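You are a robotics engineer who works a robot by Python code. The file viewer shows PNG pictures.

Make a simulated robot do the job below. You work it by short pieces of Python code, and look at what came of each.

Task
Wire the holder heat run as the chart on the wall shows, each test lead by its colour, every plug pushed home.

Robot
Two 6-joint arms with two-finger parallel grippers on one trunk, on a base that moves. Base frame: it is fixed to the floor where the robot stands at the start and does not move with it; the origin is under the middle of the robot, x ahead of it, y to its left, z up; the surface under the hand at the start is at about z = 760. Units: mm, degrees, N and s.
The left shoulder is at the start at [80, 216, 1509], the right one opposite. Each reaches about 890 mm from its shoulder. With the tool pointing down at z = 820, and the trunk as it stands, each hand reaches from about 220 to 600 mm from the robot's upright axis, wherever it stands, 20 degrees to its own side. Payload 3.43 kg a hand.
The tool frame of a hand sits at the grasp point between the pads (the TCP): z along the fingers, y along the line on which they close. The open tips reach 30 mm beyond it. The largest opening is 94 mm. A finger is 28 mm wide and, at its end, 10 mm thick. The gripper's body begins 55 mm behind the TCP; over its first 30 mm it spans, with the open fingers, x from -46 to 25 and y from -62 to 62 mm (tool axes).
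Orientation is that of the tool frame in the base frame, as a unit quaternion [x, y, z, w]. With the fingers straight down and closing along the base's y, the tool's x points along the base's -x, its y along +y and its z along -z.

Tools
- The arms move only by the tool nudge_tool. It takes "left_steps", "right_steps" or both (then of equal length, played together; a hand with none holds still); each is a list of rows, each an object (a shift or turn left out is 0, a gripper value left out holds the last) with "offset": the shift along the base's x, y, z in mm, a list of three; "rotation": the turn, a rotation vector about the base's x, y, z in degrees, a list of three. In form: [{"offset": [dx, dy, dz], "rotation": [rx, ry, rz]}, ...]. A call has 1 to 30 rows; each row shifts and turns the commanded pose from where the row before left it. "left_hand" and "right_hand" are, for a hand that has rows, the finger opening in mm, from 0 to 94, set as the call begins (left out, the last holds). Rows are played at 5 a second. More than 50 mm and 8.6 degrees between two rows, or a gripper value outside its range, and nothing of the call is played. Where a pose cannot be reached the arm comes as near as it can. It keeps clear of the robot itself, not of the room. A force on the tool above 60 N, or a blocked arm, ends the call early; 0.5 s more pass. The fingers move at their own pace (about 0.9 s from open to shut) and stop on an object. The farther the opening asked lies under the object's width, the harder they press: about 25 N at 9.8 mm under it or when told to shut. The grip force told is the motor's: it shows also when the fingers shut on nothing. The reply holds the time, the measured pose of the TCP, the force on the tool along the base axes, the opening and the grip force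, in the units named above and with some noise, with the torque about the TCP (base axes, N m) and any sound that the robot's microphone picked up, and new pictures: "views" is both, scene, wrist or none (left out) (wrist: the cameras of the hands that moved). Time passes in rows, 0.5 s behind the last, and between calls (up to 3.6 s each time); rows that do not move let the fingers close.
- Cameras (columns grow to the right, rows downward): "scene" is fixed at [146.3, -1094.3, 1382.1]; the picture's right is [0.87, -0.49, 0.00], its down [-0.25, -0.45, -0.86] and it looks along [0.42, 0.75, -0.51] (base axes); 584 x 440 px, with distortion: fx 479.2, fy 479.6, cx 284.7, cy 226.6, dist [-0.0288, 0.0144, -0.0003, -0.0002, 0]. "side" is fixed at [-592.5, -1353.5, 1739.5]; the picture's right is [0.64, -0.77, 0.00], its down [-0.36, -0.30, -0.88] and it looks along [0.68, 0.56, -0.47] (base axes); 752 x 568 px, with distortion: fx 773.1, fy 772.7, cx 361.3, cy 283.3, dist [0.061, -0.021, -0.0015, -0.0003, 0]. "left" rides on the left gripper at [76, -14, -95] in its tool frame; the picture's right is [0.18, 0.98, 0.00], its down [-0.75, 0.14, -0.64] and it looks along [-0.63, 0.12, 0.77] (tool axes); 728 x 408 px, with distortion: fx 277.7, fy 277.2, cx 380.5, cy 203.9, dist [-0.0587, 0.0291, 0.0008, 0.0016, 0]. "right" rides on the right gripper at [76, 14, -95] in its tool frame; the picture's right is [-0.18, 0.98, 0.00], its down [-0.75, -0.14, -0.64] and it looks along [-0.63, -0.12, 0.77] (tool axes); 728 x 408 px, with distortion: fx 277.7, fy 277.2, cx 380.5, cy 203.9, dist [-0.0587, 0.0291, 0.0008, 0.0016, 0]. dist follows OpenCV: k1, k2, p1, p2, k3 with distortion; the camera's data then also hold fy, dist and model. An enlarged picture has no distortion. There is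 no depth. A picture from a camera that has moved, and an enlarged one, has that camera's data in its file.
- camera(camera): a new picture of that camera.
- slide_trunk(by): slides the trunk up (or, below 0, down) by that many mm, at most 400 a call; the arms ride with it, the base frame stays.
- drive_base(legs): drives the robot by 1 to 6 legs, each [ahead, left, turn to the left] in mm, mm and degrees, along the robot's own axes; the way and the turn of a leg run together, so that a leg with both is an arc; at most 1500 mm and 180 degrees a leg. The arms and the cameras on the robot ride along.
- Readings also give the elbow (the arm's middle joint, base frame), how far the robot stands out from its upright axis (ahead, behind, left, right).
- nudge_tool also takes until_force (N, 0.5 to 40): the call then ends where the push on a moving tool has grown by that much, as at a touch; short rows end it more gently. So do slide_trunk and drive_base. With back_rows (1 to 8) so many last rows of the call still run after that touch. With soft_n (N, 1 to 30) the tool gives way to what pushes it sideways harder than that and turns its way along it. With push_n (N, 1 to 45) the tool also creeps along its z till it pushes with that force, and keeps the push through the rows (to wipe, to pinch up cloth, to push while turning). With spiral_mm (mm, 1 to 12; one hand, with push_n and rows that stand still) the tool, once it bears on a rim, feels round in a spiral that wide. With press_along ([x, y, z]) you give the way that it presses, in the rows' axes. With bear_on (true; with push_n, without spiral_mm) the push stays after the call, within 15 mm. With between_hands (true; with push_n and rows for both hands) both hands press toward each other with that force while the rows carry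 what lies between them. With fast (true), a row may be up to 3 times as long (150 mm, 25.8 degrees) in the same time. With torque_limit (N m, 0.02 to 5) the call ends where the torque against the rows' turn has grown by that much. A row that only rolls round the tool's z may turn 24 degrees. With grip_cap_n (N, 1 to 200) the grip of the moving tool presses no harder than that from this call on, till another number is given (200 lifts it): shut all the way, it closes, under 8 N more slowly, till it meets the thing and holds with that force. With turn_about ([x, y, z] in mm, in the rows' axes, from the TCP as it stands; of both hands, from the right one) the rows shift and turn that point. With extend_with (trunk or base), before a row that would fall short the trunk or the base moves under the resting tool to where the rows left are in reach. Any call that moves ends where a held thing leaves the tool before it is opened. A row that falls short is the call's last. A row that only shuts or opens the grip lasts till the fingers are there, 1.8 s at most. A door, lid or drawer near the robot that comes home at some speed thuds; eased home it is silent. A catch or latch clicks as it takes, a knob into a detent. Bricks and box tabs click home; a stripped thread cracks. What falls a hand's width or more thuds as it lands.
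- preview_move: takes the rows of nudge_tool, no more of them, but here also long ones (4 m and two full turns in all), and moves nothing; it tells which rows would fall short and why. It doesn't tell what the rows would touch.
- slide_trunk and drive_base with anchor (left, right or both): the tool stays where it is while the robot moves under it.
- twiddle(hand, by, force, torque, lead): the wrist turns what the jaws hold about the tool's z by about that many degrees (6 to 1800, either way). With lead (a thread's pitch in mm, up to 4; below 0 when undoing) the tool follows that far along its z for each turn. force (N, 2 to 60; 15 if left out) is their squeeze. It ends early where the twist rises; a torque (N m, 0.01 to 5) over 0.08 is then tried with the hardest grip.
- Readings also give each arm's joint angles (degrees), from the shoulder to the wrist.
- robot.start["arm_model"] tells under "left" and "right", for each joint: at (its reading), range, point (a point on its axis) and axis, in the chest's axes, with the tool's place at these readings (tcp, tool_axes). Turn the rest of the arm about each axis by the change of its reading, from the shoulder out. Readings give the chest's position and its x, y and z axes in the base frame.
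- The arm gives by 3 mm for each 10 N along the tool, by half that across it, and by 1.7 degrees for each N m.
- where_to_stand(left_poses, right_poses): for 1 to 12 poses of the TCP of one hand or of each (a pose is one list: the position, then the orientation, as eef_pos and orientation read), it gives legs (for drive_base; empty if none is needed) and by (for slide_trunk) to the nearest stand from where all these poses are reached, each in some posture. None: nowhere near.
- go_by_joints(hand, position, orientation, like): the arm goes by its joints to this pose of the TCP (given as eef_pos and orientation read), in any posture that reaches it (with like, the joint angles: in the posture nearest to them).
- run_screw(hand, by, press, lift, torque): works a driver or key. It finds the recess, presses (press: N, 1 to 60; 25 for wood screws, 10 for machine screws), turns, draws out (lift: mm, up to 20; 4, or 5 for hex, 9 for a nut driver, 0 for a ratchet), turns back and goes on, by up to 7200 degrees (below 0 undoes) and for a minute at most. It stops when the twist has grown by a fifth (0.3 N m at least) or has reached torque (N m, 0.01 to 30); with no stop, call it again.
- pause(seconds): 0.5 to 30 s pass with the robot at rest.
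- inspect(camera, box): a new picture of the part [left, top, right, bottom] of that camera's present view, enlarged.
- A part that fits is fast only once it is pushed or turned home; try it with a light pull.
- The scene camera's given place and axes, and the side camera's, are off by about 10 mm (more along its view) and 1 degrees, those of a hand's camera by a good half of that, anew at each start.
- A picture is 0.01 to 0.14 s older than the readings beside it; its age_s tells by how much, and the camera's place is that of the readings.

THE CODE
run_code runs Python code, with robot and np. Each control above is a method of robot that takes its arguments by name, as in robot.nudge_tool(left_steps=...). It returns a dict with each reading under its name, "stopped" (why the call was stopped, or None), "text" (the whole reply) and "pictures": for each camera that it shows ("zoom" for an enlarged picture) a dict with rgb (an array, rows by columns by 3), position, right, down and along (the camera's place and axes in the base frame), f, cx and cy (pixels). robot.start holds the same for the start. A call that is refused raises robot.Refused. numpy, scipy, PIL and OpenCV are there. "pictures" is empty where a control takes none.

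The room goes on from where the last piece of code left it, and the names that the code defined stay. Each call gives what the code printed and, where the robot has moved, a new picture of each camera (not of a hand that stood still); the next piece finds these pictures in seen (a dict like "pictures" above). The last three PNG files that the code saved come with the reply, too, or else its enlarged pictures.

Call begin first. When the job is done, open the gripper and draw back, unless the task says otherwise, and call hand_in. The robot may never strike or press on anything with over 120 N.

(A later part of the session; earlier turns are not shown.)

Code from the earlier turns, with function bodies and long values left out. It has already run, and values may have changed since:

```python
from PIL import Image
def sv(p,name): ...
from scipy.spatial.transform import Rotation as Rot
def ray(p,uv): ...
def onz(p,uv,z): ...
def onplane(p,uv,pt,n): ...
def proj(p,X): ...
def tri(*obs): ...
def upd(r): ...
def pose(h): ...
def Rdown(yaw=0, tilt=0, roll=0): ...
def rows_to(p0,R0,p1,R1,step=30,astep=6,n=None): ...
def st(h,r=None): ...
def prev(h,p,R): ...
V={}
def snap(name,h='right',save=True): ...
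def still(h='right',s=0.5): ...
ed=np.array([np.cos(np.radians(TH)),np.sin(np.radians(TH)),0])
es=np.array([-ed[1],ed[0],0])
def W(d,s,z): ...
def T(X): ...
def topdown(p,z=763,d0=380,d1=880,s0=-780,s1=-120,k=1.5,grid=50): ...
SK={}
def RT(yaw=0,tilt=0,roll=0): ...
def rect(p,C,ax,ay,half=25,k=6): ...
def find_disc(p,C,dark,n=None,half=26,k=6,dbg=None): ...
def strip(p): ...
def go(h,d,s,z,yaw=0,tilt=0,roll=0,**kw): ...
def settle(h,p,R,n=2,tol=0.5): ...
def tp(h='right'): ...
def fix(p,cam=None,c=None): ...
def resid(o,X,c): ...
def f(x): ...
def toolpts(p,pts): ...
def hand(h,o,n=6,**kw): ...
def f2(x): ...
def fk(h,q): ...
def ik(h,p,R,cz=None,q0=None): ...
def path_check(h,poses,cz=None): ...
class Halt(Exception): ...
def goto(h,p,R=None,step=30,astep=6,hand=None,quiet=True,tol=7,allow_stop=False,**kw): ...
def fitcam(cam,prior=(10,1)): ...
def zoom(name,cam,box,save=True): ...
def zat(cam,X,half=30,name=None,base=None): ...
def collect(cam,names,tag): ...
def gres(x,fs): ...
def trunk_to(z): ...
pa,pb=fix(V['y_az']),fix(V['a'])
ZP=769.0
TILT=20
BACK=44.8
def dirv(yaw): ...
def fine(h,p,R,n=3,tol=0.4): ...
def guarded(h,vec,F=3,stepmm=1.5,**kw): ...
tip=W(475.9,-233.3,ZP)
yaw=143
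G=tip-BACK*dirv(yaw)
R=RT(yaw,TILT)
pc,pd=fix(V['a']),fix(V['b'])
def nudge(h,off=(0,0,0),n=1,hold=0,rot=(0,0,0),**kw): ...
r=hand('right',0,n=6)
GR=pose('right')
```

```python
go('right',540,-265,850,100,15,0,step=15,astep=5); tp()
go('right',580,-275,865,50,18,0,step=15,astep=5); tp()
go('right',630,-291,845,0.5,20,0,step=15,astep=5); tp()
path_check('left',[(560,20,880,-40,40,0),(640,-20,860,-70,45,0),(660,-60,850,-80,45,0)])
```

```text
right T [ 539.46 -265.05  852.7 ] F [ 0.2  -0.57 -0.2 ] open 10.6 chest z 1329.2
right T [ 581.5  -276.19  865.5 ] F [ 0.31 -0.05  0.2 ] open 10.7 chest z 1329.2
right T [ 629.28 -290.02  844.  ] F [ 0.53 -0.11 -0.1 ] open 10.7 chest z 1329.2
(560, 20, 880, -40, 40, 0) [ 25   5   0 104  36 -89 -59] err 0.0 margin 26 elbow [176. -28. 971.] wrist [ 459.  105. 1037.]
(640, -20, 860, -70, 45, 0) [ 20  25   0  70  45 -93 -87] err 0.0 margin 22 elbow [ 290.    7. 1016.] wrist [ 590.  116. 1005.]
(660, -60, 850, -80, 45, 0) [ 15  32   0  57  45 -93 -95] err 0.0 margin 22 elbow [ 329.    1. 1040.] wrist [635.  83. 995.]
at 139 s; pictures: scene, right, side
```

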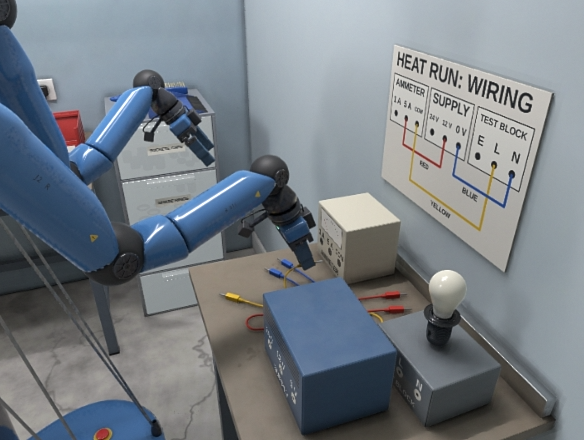

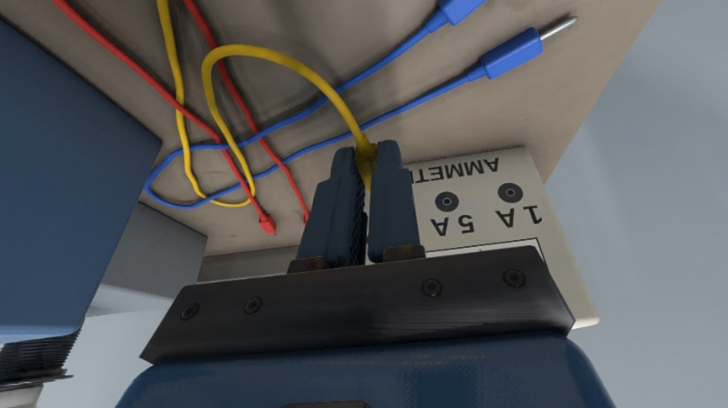

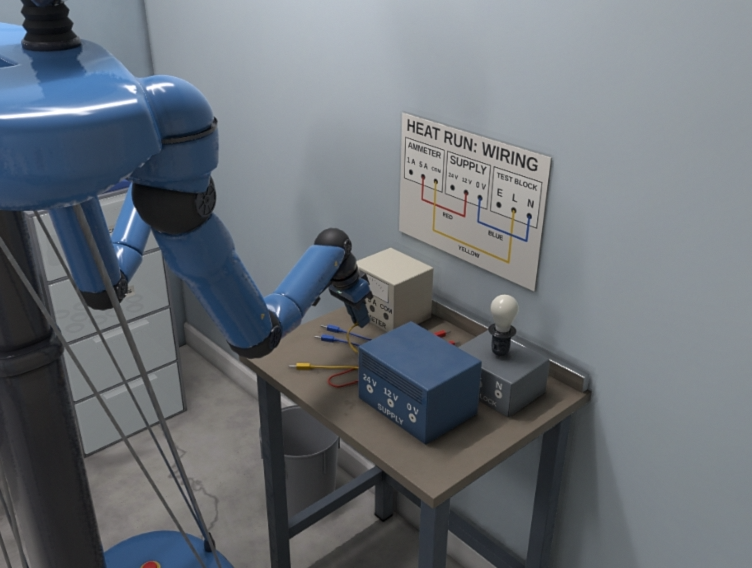

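```python
go('left',560,20,880,-40,40,0); go('left',645,-95,835,-72,45,0)
TIP=np.array(GR[1].inv().apply(W(476.3,-233.3,ZP)-GR[0])); TIP[1]=0; print('tip in tool',TIP)
def tipto(X,R,**kw):
    p=np.array(X)-R.apply(TIP); goto('right',p,R,**kw); fine('right',p,R)
RI=RT(0.5,20); nI=dirv(0.5)
tipto(SK['COM']-15*nI,RI,step=10); still(s=1); tp(); tp('left')
oR=collect('right',['5','1'],'i1'); oL=collect('left',['COM','5','1'],'i1l')
zat('left',SK['COM']-25*nI,34,'a'); zat('scene',SK['COM']-20*nI,30,'b'); zat('side',SK['COM']-20*nI,30,'c')
```

```text
tip in tool [-32.88   0.    38.5 ]
right T [ 654.93 -292.98  831.7 ] F [-0.05  0.3  -0.5 ] open 10.6 chest z 1329.4
left T [646.09 -94.37 835.7 ] F [0.66 0.31 0.6 ] open 94.0 chest z 1329.4
right i1 5:[-0.36  1.11] r9.04 1:[-0.48  1.05] r9.05
left i1l COM:[2.61 0.28] r8.73 5:[2.27 0.3 ] r8.78 1:[1.74 0.24] r8.83
at 148 s; pictures: scene, right, left, side, a.png, b.png, c.png
```

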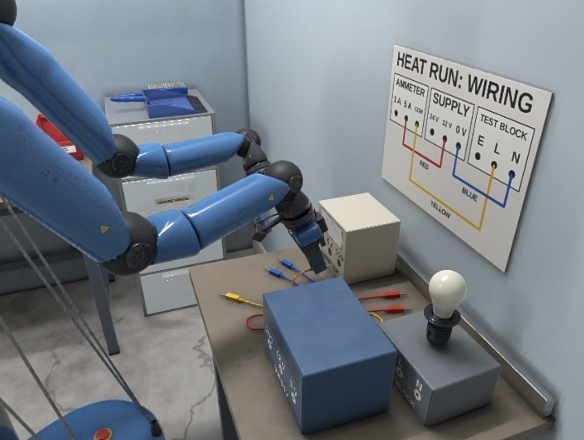

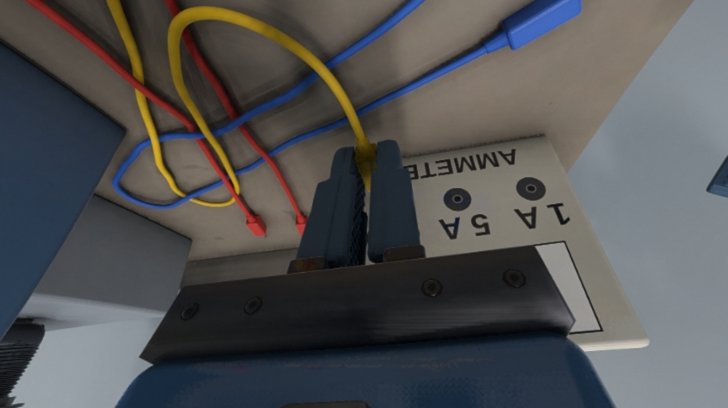

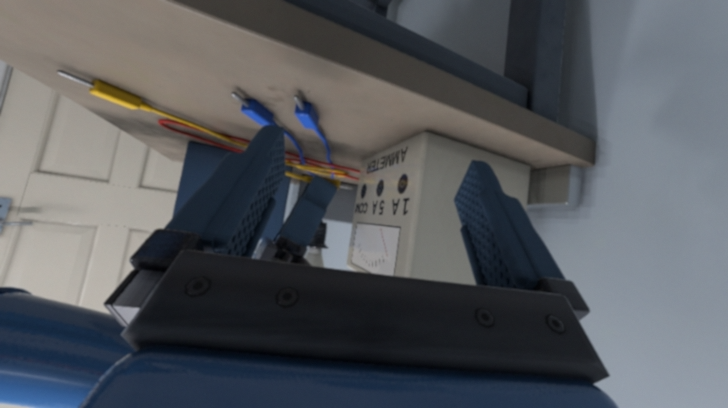

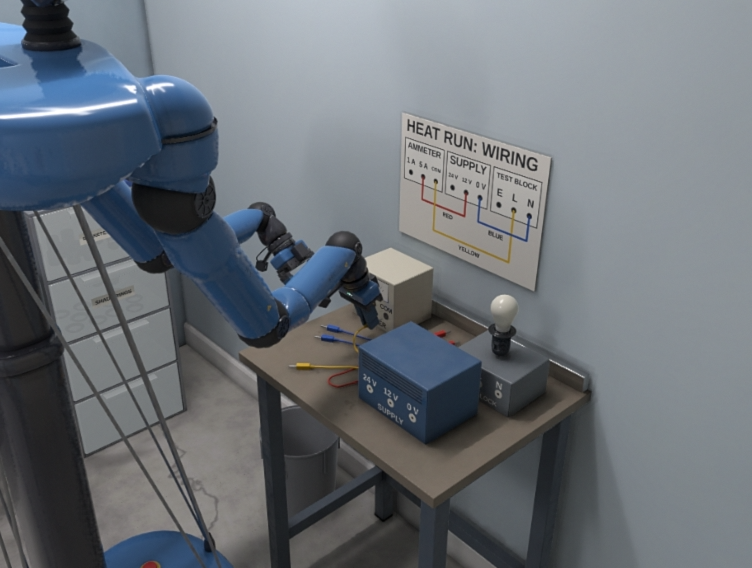

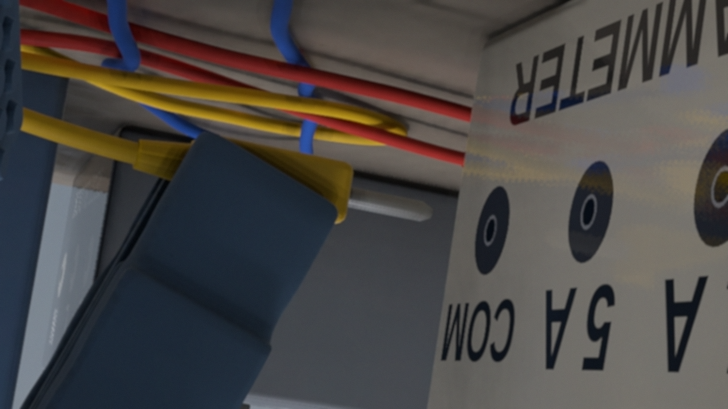

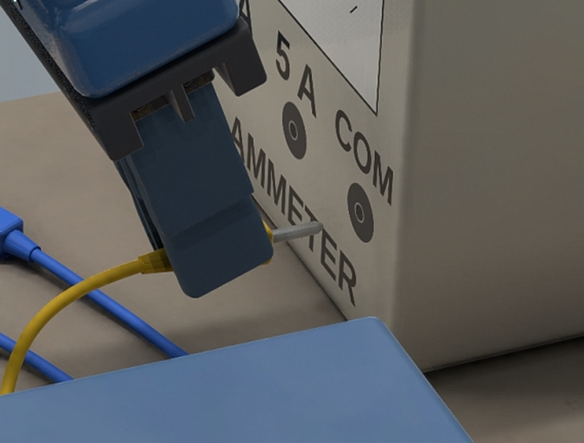

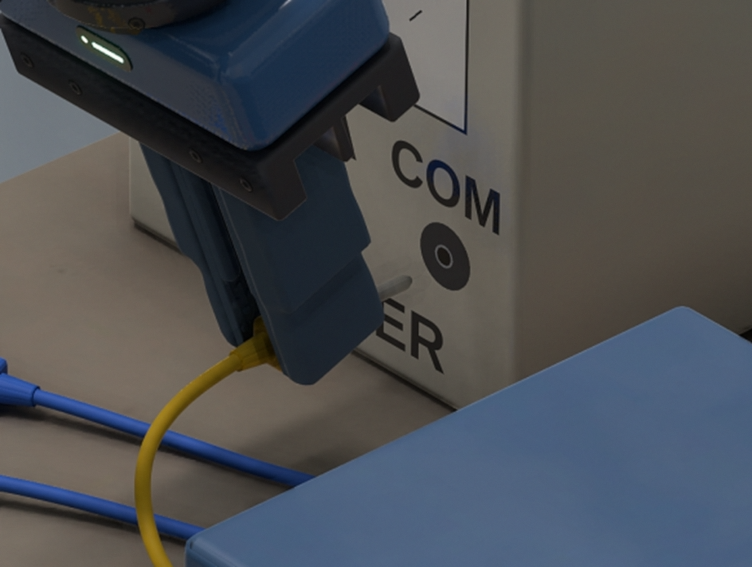

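```python
def anchor(p,X,uv):
    q=dict(fix(p)); o,r=ray(q,uv); v=np.array(X)-o; q['position']=o+(v-r*(v@r)); return q
def relmeasure(X,views):
    qs=[anchor(p,X,uvs[0]) for p,uvs in views]; out=[]
    for k in range(1,len(views[0][1])):
        Y,e=tri(*[(q,uvs[k]) for q,(p,uvs) in zip(qs,views) if uvs[k] is not None]); out.append(Y); print('pt',k,'rel',T(Y-X),e)
    if len(out)>1:
        a=T(out[0]-out[-1]); print('len %.1f yaw %.1f pitch %.1f'%(np.linalg.norm(a),np.degrees(np.arctan2(a[1],a[0])),np.degrees(np.arcsin(a[2]/np.linalg.norm(a)))))
    return out
out=relmeasure(SK['COM'],[(V['a'],[(490,230),(431,212),(137,155)]),(V['b'],[(360,213),(322,228),(140,264)]),(V['c'],[(444,256),(412,280),(233,358)])])
p,R=pose('right'); print('tip in tool',R.inv().apply(out[0]-p),'end',R.inv().apply(out[1]-p), 'yaw/tilt', (R*RT(0,0).inv()).as_rotvec(degrees=True))
```

```text
pt 1 rel [-12.51  -1.49  -1.43] [0.14 0.4  0.29]
pt 2 rel [-70.43  -0.74  -1.02] [0.19 0.3  0.15]
len 57.9 yaw -0.7 pitch -0.4
tip in tool [-34.11  -0.3   41.02] end [20.18  1.   20.85] yaw/tilt [ -3.16 -19.73   0.51]
at 148 s; pictures: none, as the robot has not moved
```

```python
TIP=R.inv().apply(out[0]-p); AX=R.inv().apply((out[0]-out[1])/np.linalg.norm(out[0]-out[1]))
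def aligned(n):
    p,R=pose('right'); a=R.apply(AX); c=np.cross(a,n); return Rot.from_rotvec(c/np.linalg.norm(c)*np.arcsin(np.linalg.norm(c)))*R
RI=aligned(nI)
tipto(SK['COM']-4*nI,RI,step=5); still(s=0.8); tp()
def three(X,cs=('left','scene','side'),half=(34,24,24)):
    for c,h,n in zip(cs,half,'abc'): zat(c,X,h,n)
three(SK['COM']-18*nI)
```

```text
right T [ 662.54 -292.4   831.5 ] F [ 0.02 -0.1   0.  ] open 10.6 chest z 1329.4
at 154 s; pictures: scene, right, side, a.png, b.png, c.png
```

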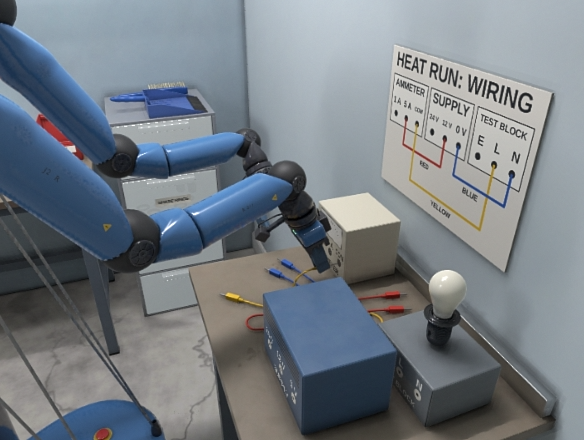

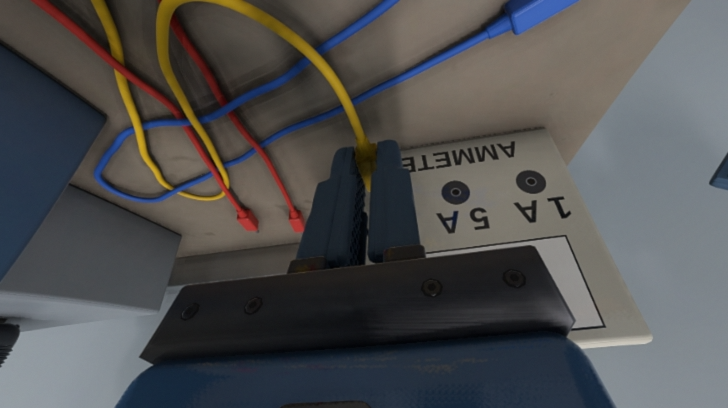

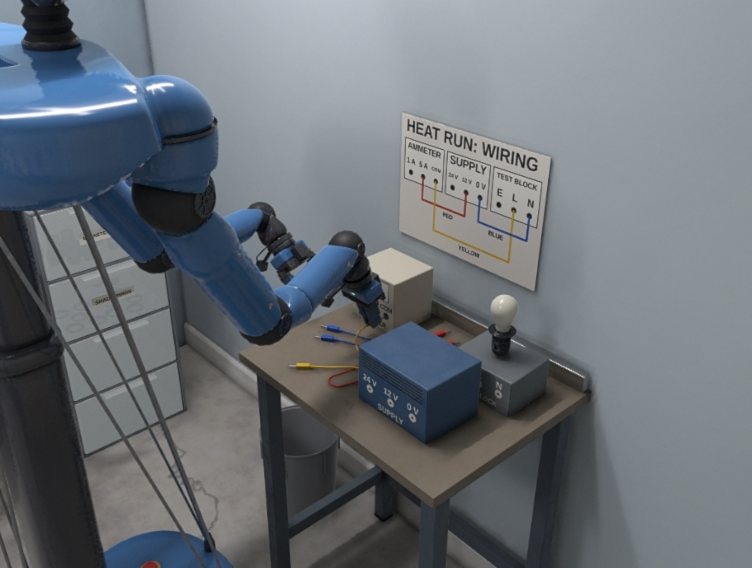

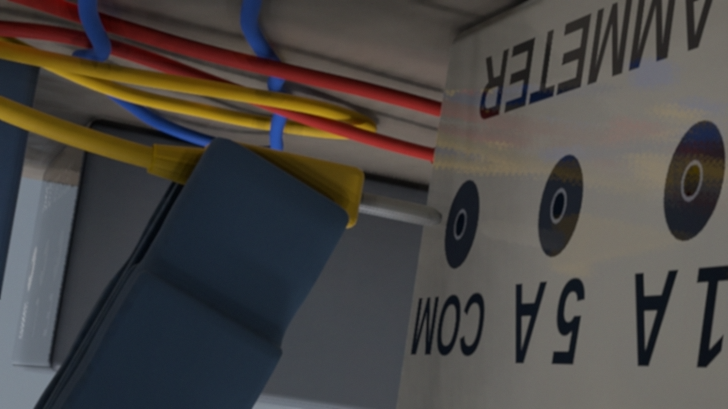

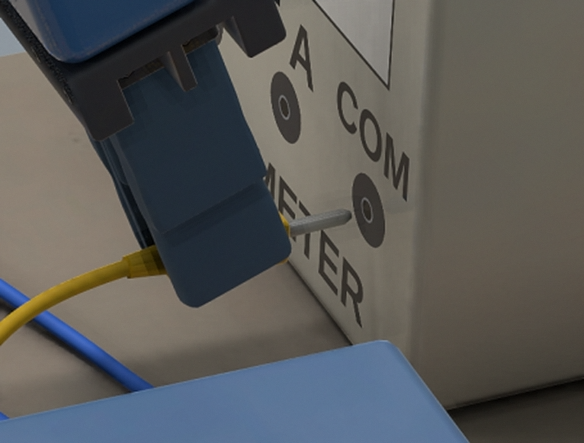

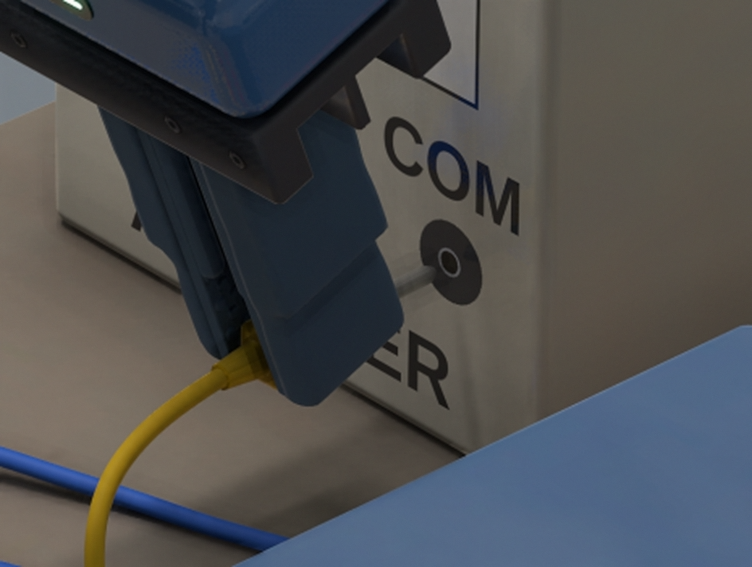

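```python
out=relmeasure(SK['COM'],[(V['a'],[(461,224),(441,219)]),(V['b'],[(368,210),(352,214)]),(V['c'],[(450,262),(436,271)])])
def tipnow():
    p,R=pose('right'); return p+R.apply(TIP)
def creep(X,n,steps,Fmax=12,h='right'):
    for s_ in steps:
        r=nudge(h,n*s_,n=max(1,int(np.ceil(abs(s_)/0.7))),hold=3,until_force=Fmax)
        if r['stopped']: r=still(s=0.6)
        F=T(r.get(h+'_mean force',r[h+'_force'])); print('tip',T(tipnow()-X),'F',F,'tq',T(r[h+'_wrist_torque']))
        if np.linalg.norm(F)>Fmax: break
creep(SK['COM'],nI,[3,2,2,2,2],8)
three(SK['COM']-18*nI)
```

```text
pt 1 rel [-4.23 -0.31 -0.18] [0.07 0.18 0.14]
tip [-1.14 -1.81 -1.09] F [ 0.02  0.   -0.38] tq [-0.    0.02 -0.02]
tip [ 1.65 -0.33 -0.39] F [ 0.16  0.17 -0.26] tq [-0.02 -0.   -0.01]
tip [ 3.07 -0.14  0.41] F [-0.69 -0.44 -0.93] tq [ 0.03  0.08 -0.04]
tip [ 5.49 -0.18 -0.27] F [-1.63 -1.97 -1.54] tq [-0.07  0.14 -0.07]
tip [ 6.36 -0.12 -0.67] F [-3.16 -0.76 -1.52] tq [-0.01  0.16 -0.04]
at 161 s; pictures: scene, right, side, a.png, b.png, c.png
```

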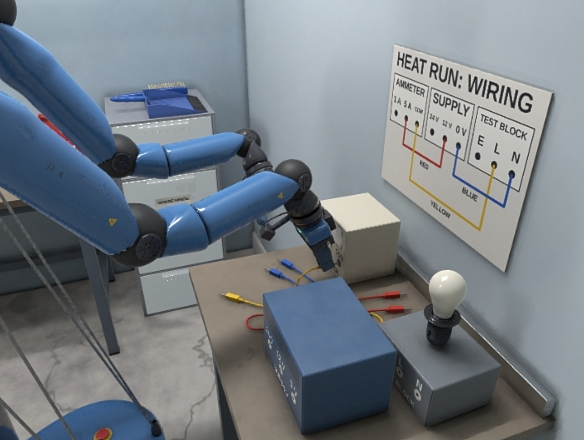

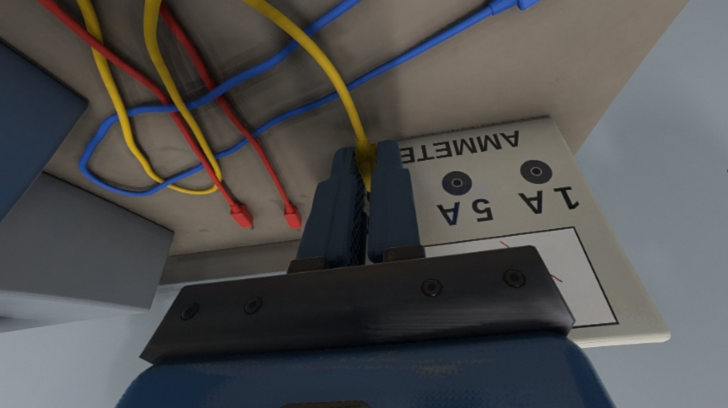

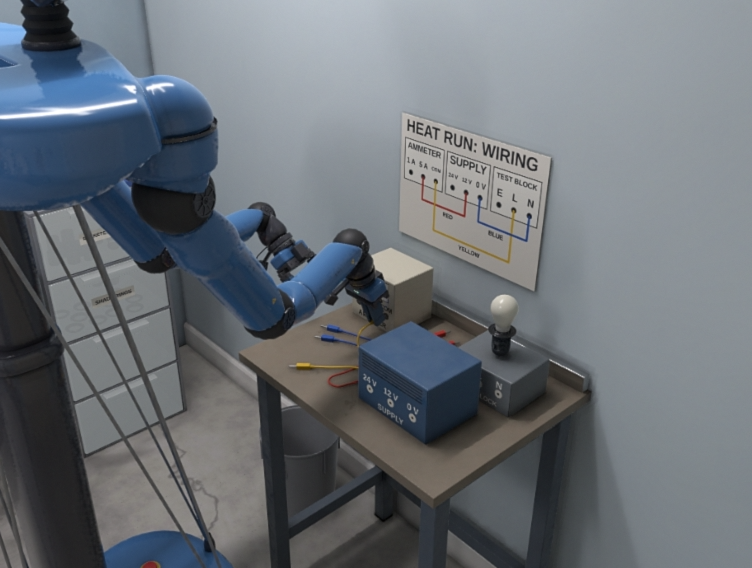

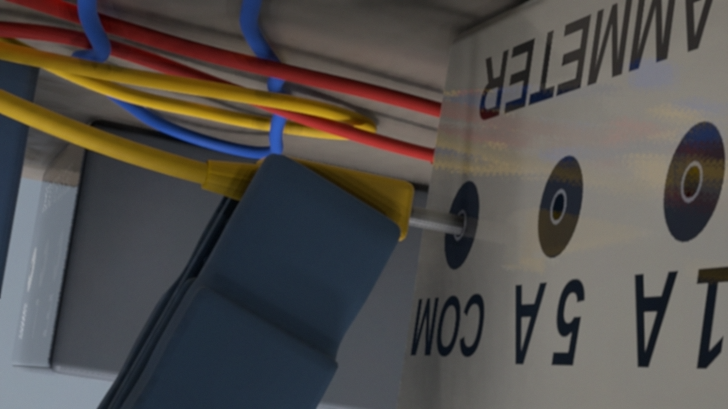

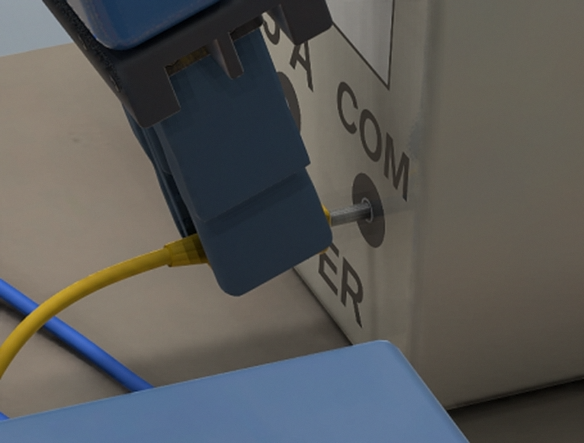

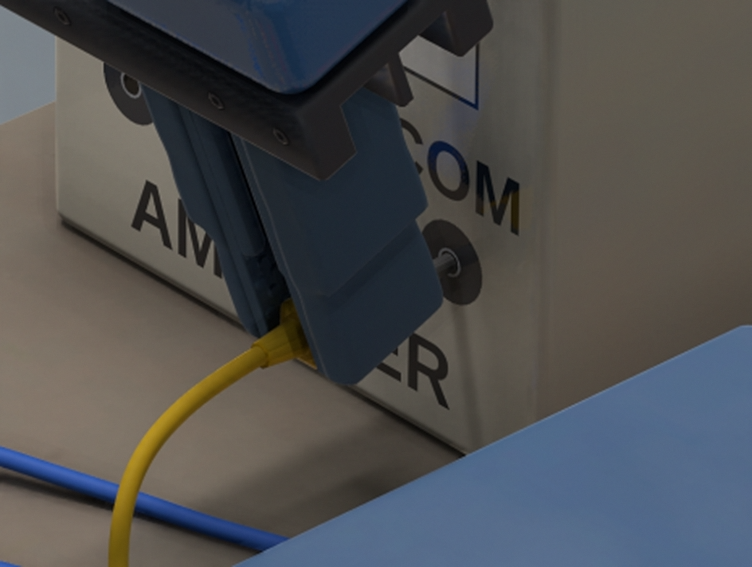

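```python
creep(SK['COM'],nI,[2,2,2,2,2],12)
three(SK['COM']-18*nI)
```

```text
tip [ 8.31  0.38 -0.38] F [-2.79 -1.34 -2.29] tq [-0.03  0.16 -0.06]
tip [11.19 -0.59  0.32] F [-2.63  0.55 -2.63] tq [-0.04  0.19  0.02]
tip [12.   -0.78 -0.36] F [-5.29 -0.74 -1.61] tq [-0.    0.19 -0.04]
tip [12.56 -0.49 -0.86] F [-6.8  -0.31 -1.59] tq [-0.04  0.22 -0.02]
tip [14.33  0.25 -1.56] F [-10.32  -1.99  -0.63] tq [-0.05  0.34 -0.04]
at 168 s; pictures: scene, right, side, a.png, b.png, c.png
```

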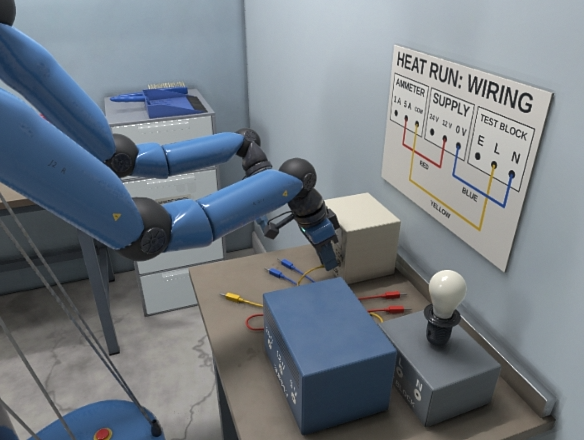

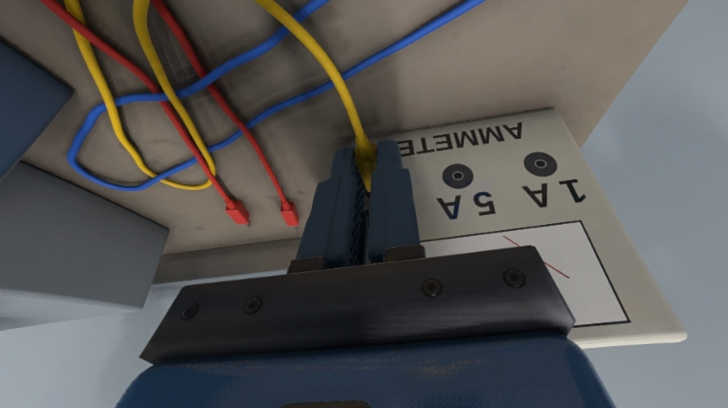

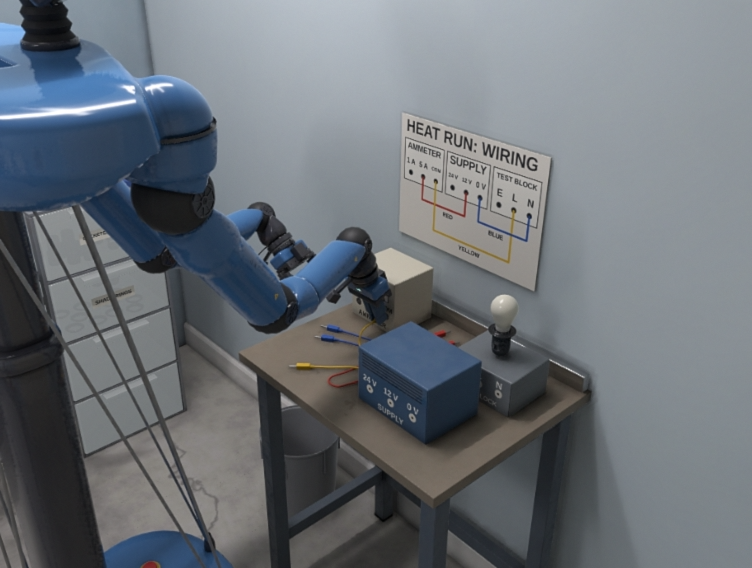

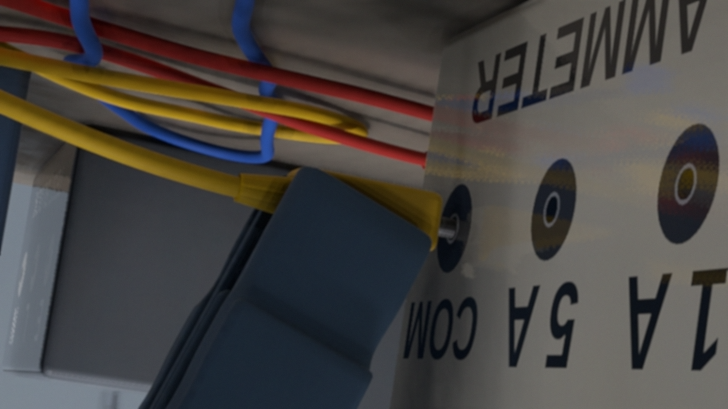

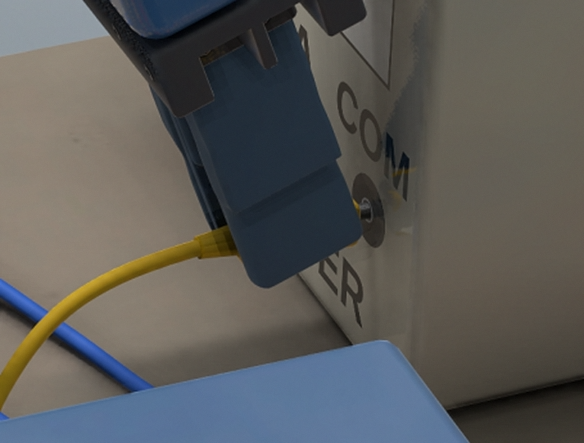

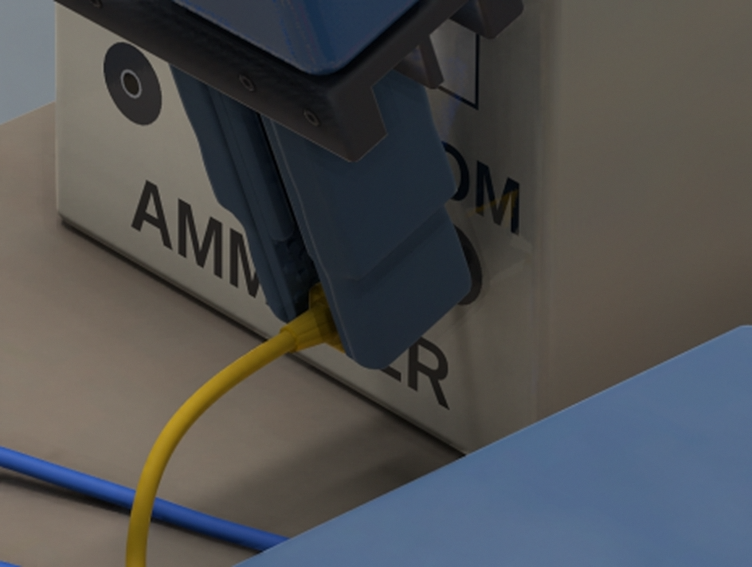

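```python
creep(SK['COM'],nI,[1.5,1.5,1.5,1.5],18)
three(SK['COM']-18*nI)
```

```text
tip [12.85 -0.67  0.57] F [-11.68  -1.4   -0.94] tq [-0.07  0.36 -0.08]
heard: snap
tip [17.26 -1.01 -0.25] F [-8.83 -1.26 -1.53] tq [-0.05  0.3  -0.04]
tip [18.89  0.39 -0.36] F [-10.5    0.1   -0.96] tq [-0.02  0.28 -0.03]
tip [18.92  0.43 -0.34] F [-12.59  -0.99   0.  ] tq [-0.01  0.35 -0.1 ]
at 174 s; pictures: scene, right, side, a.png, b.png, c.png
```

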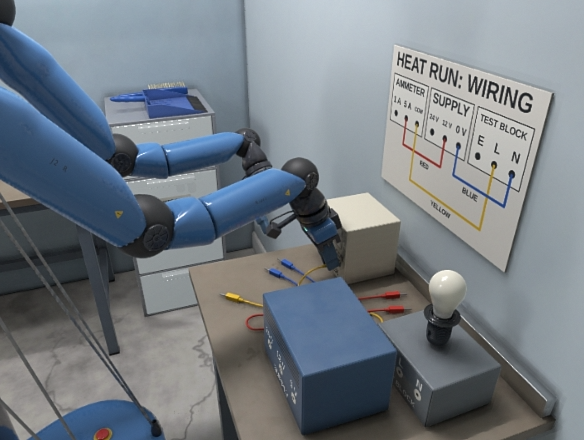

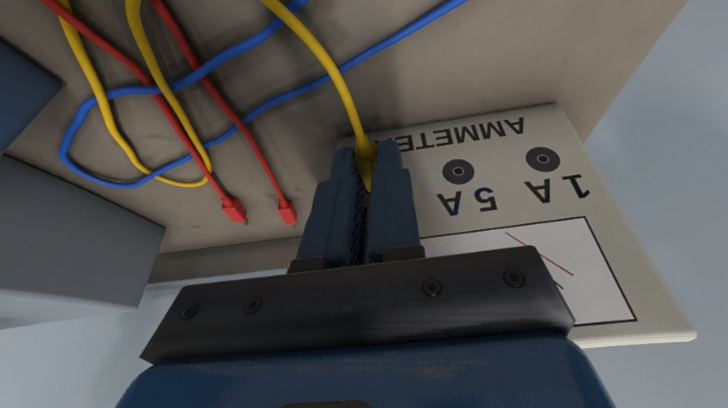

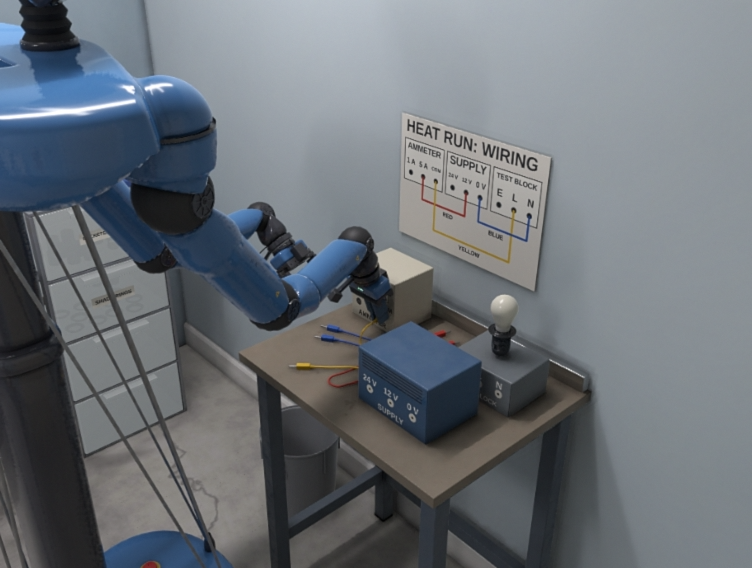

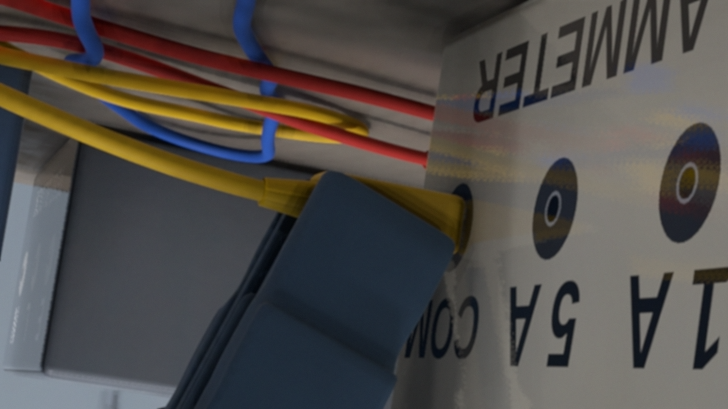

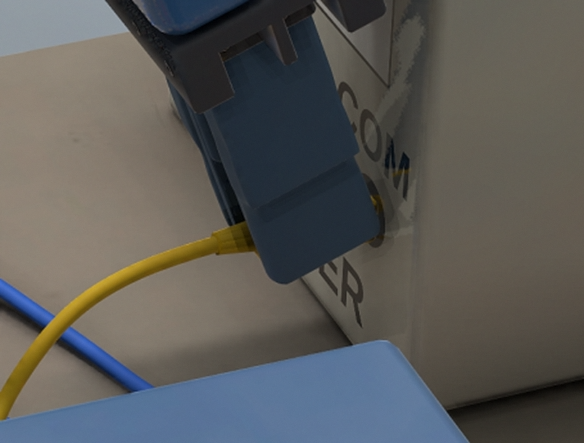

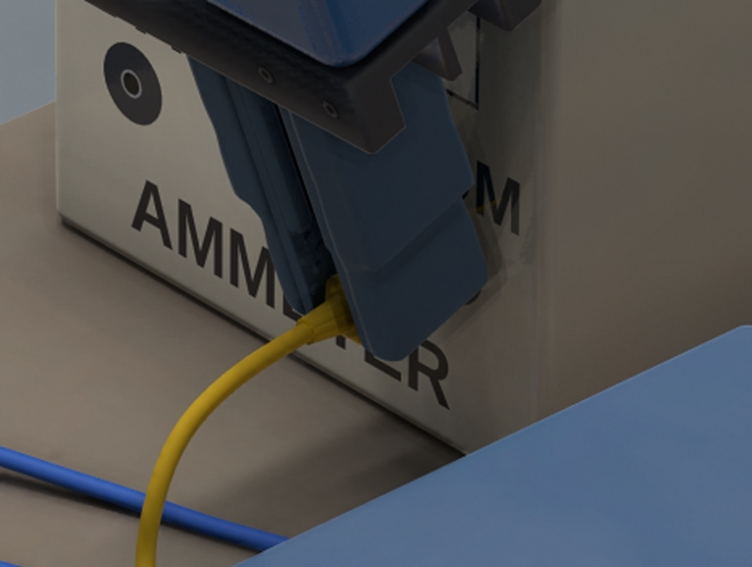

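```python
def release(n,back=5,op=21,up=60):
    nudge('right',-n*back,n=4,hold=3); r=still(s=0.6); print('F before opening',T(r['right_mean force']))
    hand('right',op,n=5)
    p,R=pose('right'); goto('right',p-R.apply([0,0,1])*20-n*2,R,step=5,until_force=6)
    p,R=pose('right'); goto('right',p-R.apply([0,0,1])*(up-20),R,step=15); tp()
release(nI,6)
three(SK['COM']-18*nI)
```

```text
F before opening [-1.12  0.26 -4.62]
right T [ 662.72 -292.88  888.7 ] F [-0.81 -0.03 -0.4 ] open 20.8 chest z 1329.7
at 181 s; pictures: scene, right, side, a.png, b.png, c.png
```

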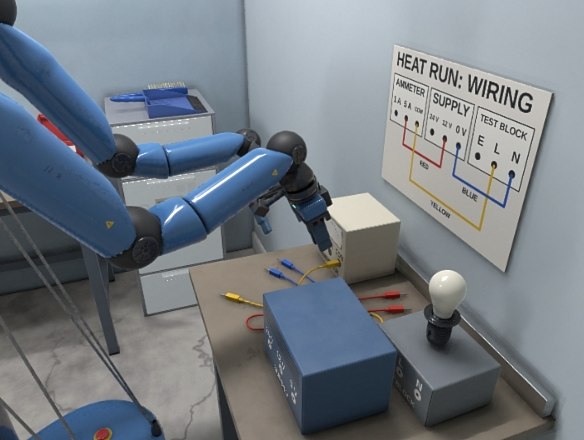

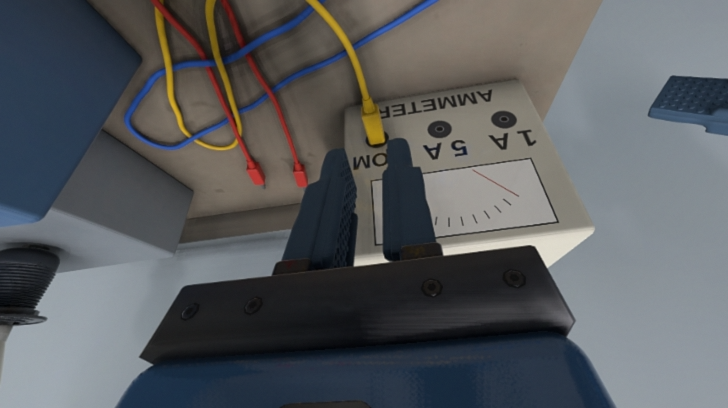

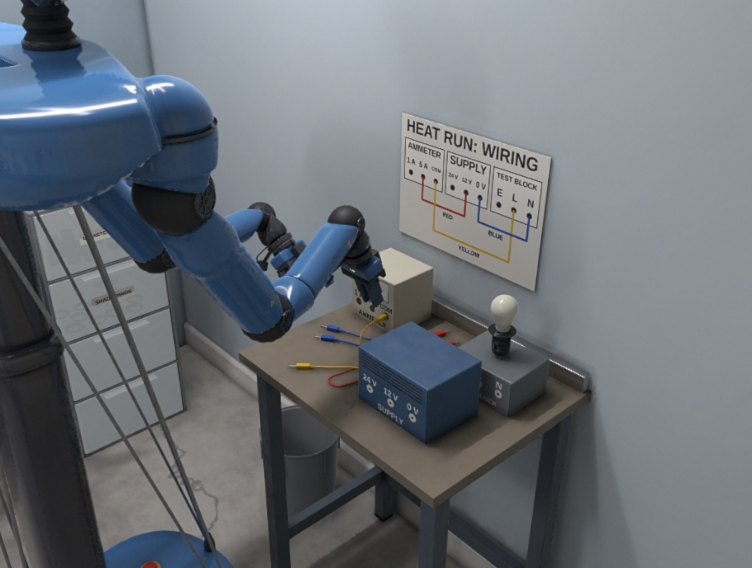

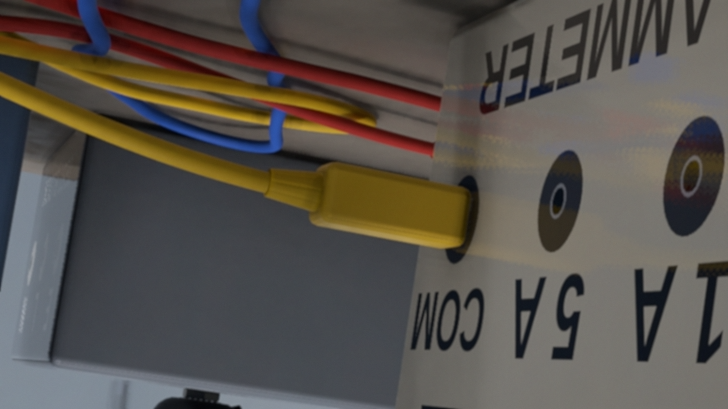

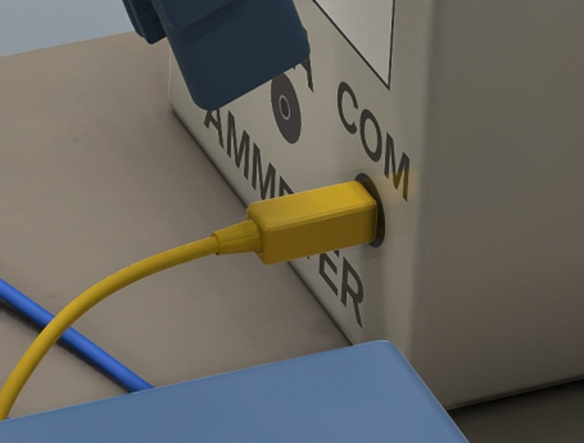

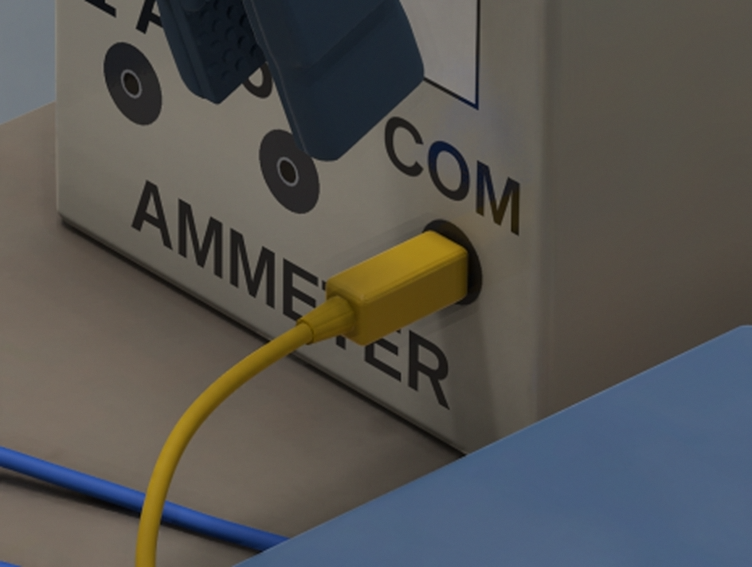

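```python
go('left',520,60,900,-30,35,0)
go('right',590,-330,930,0,10,0,hand=94)
go('right',560,-370,960,0,0,0); still(s=1)
snap('s1',save=False)
z=zoom('a','right',[230,0,530,200])
go('right',680,-410,950,0,-8,0); still(s=1)
z2=zoom('b','right',[200,0,560,220])
Image.fromarray(topdown(fix(z2),z=766,d0=550,d1=860,s0=-580,s1=-180,k=2.4,grid=50)).save('td.png')
```

```text
Traceback (most recent call last):
  File "code36", line 4, in <module>
    go('right',560,-370,960,0,0,0); still(s=1)
    ~~^^^^^^^^^^^^^^^^^^^^^^^^^^^^
  File "code11", line 3, in go
    return goto(h,W(d,s,z),RT(yaw,tilt,roll),**kw)
  File "code18", line 35, in goto
    if 'every row is in reach' not in pv: raise Halt(pv)
                                          ^^^^^^^^^^^^^^
Halt: right hand would fall short: row 1, 2 (row 1: joint 5 at its end (1 is at the shoulder); short by 9.0 mm and 2.0 degrees; the last pose is in reach with the trunk moved by 100.0 mm; with extend_with the robot looks for a place from which the rows are in reach)
at 185 s; pictures: scene, right, left, side
```

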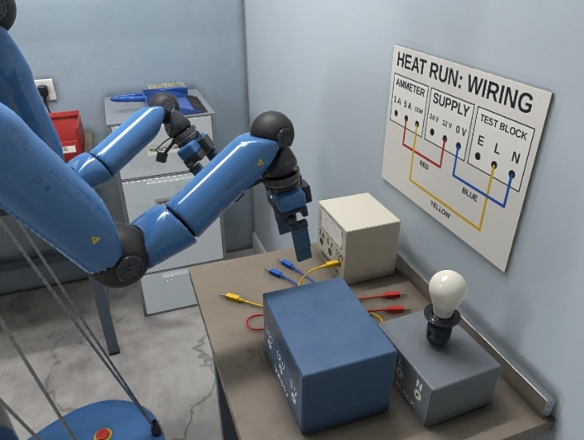

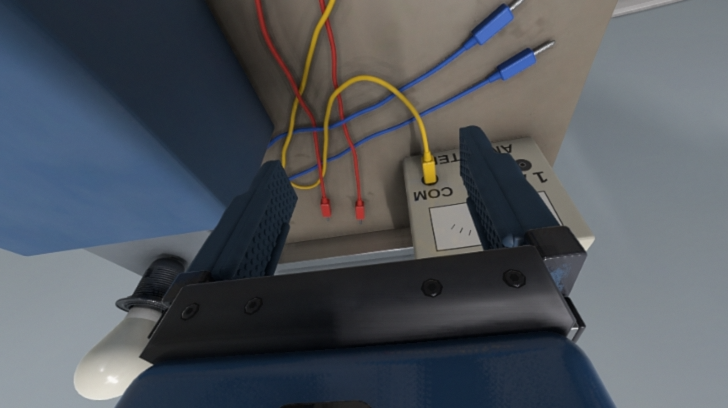

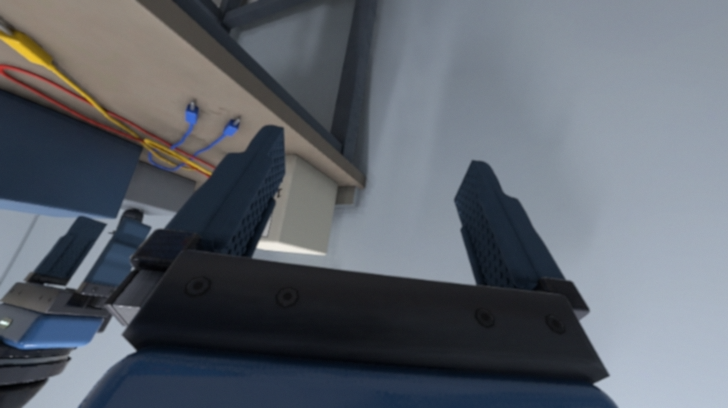

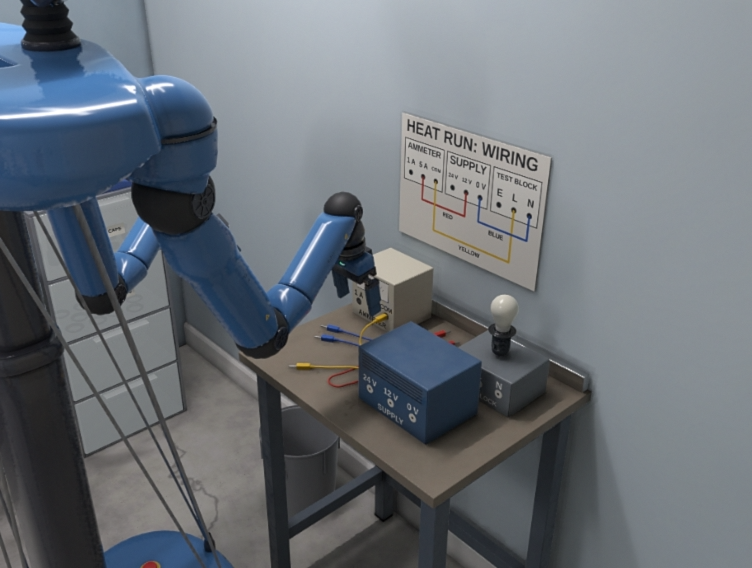

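```python
trunk_to(1400)
go('right',670,-410,960,0,0,0); still(s=1)
z2=zoom('b','right',[170,0,600,240])
Image.fromarray(topdown(fix(z2),z=766,d0=560,d1=860,s0=-580,s1=-180,k=2.4,grid=50)).save('td.png')
```

```text
at 190 s; pictures: scene, right, left, side, b.png, td.png
```

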